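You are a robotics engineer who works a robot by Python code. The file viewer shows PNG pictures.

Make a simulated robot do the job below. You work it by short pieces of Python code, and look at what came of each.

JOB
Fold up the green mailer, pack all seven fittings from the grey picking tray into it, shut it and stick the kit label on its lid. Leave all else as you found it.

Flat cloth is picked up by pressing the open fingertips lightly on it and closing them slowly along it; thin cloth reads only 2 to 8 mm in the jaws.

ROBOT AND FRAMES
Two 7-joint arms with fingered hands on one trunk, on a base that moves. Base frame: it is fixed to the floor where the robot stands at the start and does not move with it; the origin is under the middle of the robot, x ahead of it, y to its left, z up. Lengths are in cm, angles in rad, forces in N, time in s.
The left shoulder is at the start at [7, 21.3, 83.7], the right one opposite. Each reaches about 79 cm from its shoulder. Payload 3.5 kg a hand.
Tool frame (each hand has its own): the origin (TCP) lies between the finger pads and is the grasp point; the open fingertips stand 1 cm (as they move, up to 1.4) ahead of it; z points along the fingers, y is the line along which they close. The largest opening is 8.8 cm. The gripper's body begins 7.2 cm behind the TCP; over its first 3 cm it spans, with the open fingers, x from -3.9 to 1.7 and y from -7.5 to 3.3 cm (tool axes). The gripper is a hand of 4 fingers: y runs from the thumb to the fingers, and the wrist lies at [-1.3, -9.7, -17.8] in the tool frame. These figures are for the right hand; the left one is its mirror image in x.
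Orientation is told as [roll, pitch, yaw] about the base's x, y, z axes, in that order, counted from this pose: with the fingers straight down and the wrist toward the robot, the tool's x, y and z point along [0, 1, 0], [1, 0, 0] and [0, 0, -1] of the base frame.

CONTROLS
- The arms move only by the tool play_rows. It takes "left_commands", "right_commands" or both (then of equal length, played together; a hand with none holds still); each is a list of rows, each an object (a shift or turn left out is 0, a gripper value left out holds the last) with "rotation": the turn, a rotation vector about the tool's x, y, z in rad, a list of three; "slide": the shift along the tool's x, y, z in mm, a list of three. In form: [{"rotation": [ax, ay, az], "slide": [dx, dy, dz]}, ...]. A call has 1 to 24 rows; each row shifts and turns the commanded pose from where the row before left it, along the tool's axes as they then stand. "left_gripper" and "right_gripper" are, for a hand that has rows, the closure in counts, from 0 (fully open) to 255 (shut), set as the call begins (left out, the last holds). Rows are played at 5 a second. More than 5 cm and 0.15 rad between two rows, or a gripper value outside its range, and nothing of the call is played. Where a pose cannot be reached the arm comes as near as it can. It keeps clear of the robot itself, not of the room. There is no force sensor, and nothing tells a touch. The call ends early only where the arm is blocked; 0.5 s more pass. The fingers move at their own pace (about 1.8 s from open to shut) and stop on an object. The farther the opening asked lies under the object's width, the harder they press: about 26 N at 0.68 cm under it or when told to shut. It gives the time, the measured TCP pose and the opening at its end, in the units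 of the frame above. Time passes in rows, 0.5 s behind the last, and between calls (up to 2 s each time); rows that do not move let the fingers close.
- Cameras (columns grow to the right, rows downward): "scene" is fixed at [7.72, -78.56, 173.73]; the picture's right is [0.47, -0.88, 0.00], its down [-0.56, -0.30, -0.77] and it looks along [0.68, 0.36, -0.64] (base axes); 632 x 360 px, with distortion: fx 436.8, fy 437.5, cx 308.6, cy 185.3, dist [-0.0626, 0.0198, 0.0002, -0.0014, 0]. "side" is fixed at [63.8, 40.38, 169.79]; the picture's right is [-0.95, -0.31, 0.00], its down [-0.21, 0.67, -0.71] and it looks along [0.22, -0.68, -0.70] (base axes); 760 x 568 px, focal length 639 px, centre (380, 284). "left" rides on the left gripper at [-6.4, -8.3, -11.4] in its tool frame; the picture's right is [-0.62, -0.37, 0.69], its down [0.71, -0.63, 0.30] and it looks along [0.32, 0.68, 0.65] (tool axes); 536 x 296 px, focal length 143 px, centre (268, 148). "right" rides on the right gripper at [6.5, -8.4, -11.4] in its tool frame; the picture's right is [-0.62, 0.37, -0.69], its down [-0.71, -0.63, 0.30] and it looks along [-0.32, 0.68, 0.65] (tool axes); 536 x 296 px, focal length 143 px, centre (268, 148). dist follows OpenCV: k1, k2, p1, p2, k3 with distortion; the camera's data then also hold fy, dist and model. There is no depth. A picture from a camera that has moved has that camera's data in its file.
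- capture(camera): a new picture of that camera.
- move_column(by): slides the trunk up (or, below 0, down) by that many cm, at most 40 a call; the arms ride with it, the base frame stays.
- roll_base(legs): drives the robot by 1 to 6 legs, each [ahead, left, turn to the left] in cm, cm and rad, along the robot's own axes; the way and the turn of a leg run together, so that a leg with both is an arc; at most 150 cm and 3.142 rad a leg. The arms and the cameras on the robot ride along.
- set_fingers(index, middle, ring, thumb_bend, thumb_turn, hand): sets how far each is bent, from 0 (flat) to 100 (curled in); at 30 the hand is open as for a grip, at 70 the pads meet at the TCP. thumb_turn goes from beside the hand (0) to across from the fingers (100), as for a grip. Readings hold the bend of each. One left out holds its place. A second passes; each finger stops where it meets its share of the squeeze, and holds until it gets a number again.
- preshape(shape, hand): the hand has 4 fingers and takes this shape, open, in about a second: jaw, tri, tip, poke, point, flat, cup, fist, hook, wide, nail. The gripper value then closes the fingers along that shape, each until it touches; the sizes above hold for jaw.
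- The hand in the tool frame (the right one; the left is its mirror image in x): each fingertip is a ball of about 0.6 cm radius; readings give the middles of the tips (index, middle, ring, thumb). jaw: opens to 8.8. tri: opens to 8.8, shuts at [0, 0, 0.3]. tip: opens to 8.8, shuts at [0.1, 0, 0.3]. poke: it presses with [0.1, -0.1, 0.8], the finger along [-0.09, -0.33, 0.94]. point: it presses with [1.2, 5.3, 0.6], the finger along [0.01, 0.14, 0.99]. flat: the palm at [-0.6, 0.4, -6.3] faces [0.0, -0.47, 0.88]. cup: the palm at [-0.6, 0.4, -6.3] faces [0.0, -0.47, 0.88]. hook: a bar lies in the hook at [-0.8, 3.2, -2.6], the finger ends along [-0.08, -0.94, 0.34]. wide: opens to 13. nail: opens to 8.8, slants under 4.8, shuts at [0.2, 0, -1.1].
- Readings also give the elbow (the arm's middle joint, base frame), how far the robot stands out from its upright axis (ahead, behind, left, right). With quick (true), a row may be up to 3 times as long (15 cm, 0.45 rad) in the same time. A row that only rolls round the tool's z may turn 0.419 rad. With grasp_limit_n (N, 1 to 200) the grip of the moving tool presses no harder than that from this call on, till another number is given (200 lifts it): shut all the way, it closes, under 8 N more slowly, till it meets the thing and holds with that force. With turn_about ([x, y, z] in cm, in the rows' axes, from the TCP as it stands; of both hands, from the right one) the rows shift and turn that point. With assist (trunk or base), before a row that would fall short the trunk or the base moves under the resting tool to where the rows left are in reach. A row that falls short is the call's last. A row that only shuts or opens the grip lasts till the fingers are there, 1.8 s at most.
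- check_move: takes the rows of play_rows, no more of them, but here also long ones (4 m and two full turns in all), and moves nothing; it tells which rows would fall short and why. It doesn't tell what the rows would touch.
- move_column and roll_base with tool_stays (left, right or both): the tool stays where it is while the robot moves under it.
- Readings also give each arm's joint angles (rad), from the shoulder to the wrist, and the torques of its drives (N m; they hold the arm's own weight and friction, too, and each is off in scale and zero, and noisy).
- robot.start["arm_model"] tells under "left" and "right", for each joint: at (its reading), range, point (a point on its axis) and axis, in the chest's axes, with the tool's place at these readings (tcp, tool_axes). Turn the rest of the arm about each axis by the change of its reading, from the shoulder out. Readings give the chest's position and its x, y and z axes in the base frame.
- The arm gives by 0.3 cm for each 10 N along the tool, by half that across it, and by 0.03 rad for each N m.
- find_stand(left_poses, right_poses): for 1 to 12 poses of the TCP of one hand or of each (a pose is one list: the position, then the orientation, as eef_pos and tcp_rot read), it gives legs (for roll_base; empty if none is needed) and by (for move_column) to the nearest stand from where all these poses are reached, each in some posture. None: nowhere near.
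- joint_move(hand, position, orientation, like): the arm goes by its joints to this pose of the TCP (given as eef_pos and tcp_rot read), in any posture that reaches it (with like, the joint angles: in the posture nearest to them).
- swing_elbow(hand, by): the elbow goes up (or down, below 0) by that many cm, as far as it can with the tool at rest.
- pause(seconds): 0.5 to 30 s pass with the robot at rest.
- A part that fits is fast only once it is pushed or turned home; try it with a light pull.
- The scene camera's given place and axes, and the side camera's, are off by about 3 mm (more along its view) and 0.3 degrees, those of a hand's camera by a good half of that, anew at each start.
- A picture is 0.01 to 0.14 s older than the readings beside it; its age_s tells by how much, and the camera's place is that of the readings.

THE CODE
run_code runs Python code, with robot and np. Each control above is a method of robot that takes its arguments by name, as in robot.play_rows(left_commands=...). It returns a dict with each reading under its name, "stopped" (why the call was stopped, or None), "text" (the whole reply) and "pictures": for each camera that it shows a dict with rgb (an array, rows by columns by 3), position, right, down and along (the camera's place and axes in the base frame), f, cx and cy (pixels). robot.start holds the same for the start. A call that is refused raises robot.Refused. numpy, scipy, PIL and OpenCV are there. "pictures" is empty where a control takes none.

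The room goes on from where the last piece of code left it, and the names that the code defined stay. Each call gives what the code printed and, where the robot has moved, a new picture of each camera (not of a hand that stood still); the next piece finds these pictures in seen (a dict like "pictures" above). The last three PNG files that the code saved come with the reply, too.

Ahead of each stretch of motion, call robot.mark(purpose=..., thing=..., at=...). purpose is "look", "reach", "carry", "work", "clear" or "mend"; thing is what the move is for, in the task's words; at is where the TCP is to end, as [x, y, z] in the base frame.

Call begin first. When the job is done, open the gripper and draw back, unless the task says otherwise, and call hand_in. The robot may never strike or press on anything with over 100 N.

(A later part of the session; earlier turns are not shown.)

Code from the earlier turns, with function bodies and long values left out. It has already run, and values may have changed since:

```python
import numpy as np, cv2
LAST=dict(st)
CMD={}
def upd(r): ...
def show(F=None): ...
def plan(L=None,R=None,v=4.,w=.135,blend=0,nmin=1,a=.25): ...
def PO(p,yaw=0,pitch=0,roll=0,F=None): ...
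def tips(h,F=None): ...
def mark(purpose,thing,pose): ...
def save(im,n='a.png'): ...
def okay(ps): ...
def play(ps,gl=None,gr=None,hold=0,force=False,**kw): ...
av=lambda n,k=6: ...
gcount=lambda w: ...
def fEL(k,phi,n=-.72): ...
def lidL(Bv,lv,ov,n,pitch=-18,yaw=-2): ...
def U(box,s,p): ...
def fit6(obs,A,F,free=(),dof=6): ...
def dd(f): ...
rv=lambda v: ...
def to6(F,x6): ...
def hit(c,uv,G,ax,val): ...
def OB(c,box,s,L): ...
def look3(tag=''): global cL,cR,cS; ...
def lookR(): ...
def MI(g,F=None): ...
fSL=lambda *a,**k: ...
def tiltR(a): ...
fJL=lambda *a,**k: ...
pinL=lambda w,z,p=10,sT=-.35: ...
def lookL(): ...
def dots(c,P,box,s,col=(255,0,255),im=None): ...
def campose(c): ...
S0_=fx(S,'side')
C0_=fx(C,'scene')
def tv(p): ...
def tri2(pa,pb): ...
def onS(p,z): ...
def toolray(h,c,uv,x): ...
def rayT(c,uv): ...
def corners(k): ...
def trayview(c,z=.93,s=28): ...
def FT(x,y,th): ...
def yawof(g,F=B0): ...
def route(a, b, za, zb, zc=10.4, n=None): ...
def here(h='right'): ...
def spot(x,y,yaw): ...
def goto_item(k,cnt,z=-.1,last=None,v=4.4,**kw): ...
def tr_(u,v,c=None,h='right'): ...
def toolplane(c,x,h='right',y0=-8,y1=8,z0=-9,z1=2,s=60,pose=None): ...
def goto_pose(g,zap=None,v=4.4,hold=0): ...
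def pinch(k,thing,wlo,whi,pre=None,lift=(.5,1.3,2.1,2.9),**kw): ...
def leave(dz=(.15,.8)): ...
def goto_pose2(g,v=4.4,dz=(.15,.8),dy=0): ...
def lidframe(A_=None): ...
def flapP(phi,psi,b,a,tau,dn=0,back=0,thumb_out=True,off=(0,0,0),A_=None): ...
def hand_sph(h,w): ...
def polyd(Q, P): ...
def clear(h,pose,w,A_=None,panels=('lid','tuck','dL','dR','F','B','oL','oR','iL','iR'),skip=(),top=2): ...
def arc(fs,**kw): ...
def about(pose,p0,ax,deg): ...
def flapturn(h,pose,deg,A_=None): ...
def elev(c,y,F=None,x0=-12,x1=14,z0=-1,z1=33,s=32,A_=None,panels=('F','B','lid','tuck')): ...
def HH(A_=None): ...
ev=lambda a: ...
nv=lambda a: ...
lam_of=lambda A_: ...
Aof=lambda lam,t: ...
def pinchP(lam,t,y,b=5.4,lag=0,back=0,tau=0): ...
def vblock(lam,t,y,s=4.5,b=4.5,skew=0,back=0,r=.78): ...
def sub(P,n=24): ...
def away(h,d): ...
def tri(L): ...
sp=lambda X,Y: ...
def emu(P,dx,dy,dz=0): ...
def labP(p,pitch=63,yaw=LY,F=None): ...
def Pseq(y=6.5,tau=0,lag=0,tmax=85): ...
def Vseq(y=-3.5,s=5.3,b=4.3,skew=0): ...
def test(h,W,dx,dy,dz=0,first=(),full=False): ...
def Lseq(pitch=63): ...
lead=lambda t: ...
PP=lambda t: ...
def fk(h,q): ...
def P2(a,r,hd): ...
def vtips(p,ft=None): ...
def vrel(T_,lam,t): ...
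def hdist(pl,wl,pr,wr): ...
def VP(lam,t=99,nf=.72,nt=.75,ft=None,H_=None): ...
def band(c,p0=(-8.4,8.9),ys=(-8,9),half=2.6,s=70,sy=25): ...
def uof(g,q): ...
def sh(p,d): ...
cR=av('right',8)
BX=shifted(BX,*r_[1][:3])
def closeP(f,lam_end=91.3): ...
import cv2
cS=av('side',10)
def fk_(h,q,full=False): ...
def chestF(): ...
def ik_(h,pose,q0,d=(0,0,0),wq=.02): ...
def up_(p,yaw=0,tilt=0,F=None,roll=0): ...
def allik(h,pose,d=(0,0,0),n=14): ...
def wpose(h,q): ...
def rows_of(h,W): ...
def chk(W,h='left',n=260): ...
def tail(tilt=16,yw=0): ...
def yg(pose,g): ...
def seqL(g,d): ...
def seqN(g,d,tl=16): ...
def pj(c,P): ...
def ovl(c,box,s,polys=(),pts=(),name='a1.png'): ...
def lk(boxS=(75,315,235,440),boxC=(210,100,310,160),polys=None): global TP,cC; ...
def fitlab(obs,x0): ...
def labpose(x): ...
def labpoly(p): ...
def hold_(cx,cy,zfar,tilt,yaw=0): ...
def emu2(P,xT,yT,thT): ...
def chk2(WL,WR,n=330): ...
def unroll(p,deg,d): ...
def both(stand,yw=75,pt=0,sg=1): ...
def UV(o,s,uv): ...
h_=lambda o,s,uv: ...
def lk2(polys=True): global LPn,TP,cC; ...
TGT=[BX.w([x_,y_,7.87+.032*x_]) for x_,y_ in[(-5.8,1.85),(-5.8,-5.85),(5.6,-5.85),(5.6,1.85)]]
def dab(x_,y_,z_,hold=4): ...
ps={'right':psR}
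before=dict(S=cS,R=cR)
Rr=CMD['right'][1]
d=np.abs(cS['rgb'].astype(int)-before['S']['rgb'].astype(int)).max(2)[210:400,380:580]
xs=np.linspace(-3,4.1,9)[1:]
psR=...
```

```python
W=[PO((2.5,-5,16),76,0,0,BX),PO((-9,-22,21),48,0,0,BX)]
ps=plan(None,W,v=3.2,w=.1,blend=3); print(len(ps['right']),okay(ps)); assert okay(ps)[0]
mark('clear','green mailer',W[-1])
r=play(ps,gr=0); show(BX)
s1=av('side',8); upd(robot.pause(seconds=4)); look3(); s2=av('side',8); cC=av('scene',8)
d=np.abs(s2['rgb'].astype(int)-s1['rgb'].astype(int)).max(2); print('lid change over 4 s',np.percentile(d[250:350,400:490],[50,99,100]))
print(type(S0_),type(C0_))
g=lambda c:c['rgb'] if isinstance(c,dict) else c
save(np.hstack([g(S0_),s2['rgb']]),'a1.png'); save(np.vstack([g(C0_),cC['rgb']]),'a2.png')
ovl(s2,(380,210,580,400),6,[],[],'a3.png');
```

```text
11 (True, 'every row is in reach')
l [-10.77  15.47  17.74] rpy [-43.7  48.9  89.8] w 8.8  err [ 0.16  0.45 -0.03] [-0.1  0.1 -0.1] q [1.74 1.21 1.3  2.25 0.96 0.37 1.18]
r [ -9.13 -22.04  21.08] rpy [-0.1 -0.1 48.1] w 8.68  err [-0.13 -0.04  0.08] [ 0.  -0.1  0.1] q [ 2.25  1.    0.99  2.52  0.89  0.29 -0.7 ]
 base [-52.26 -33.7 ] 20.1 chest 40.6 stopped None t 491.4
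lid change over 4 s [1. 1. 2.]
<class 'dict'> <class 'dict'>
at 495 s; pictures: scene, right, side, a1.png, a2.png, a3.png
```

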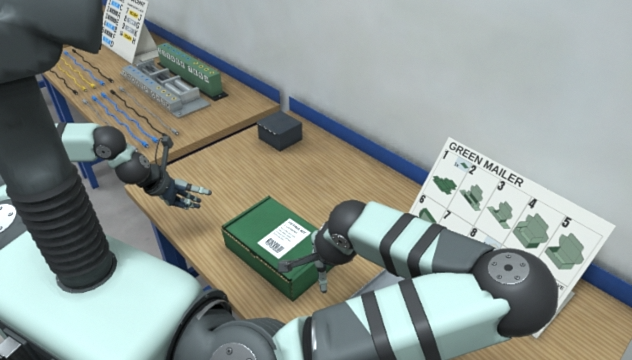

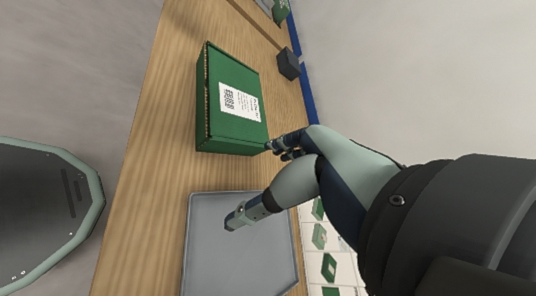

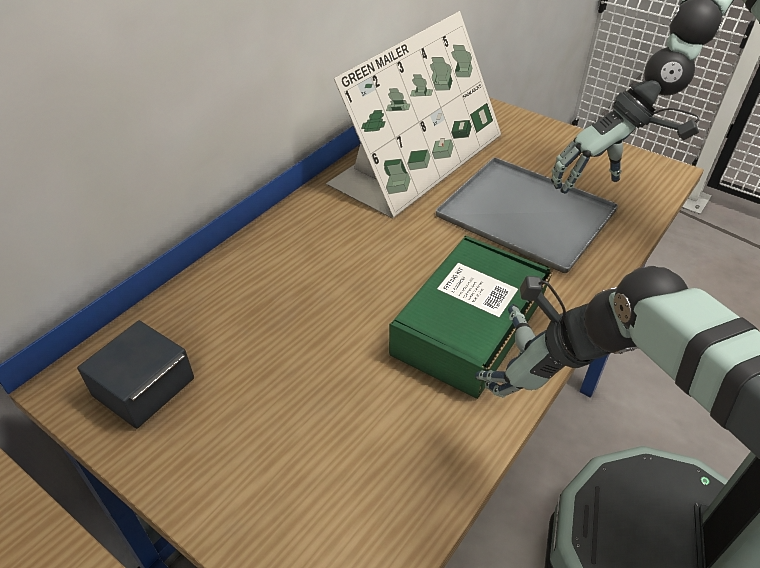

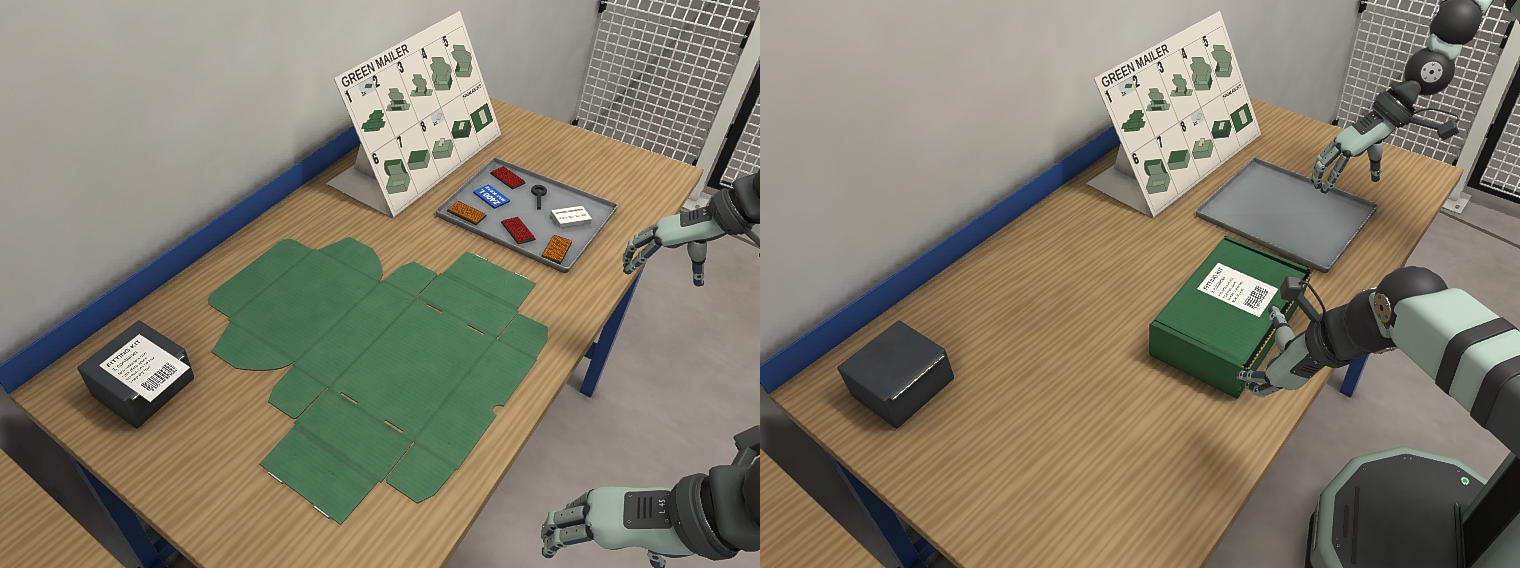

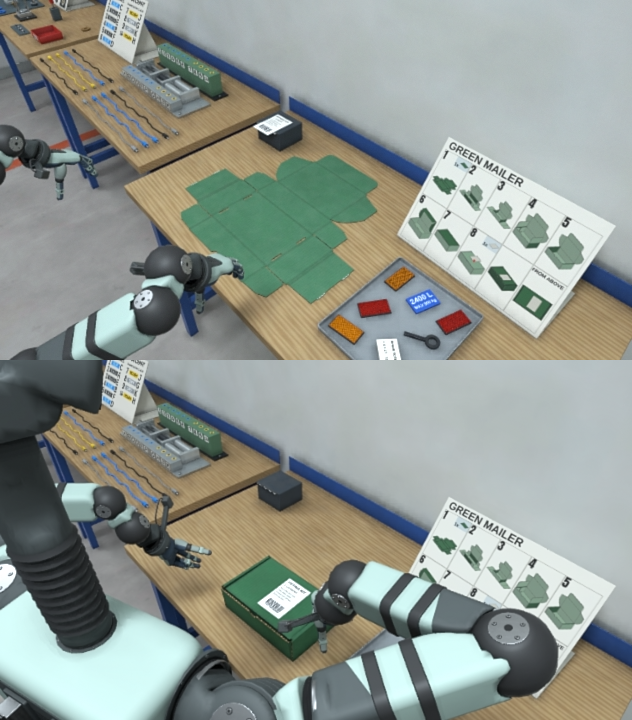

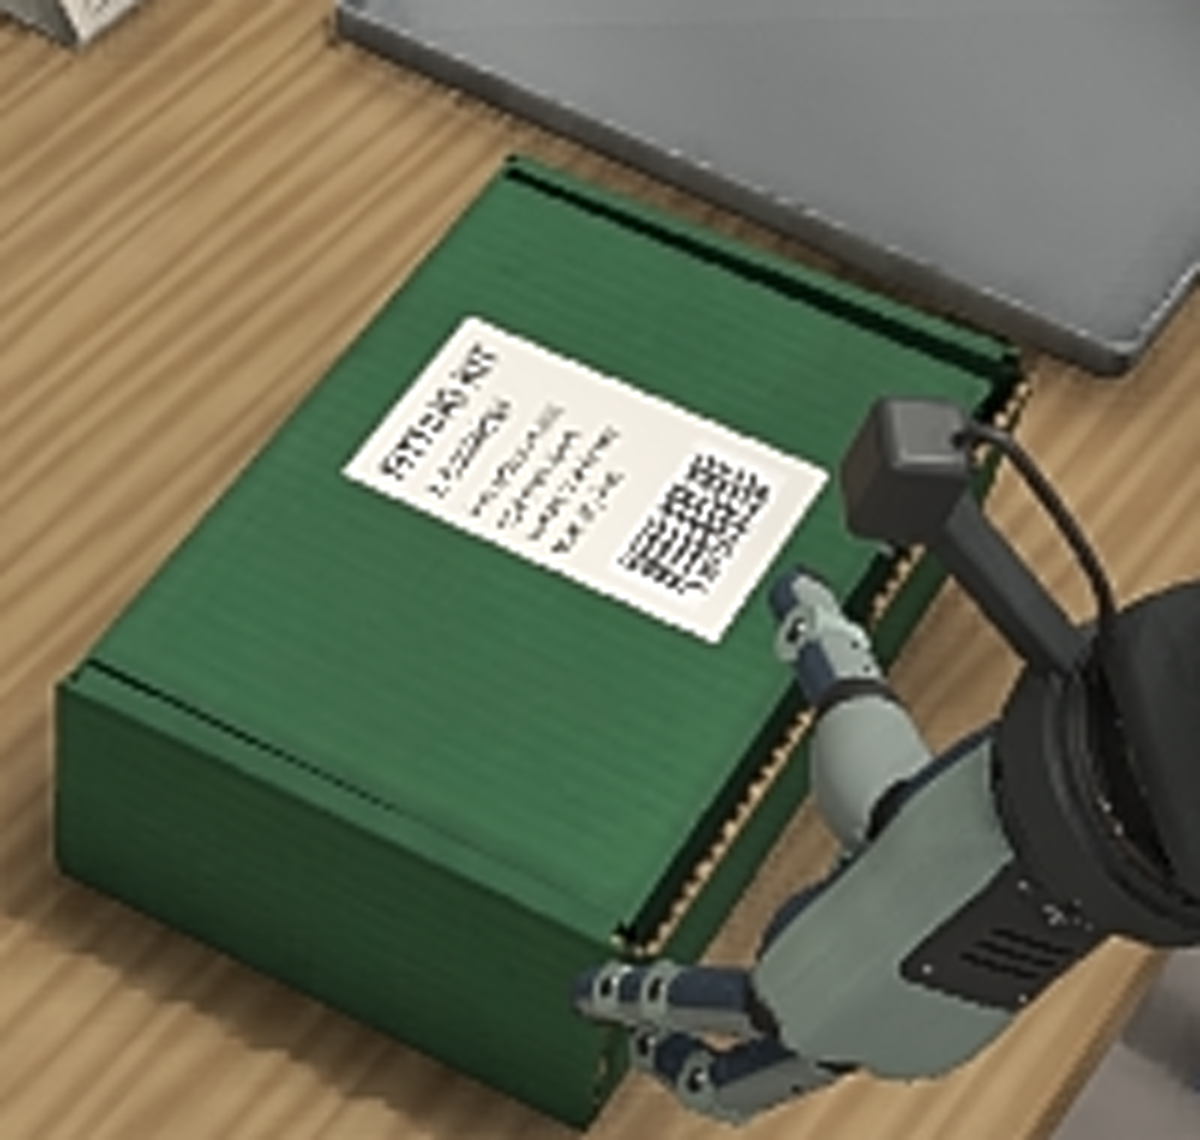

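Request:
hand_in()

```text
Handed in.
```

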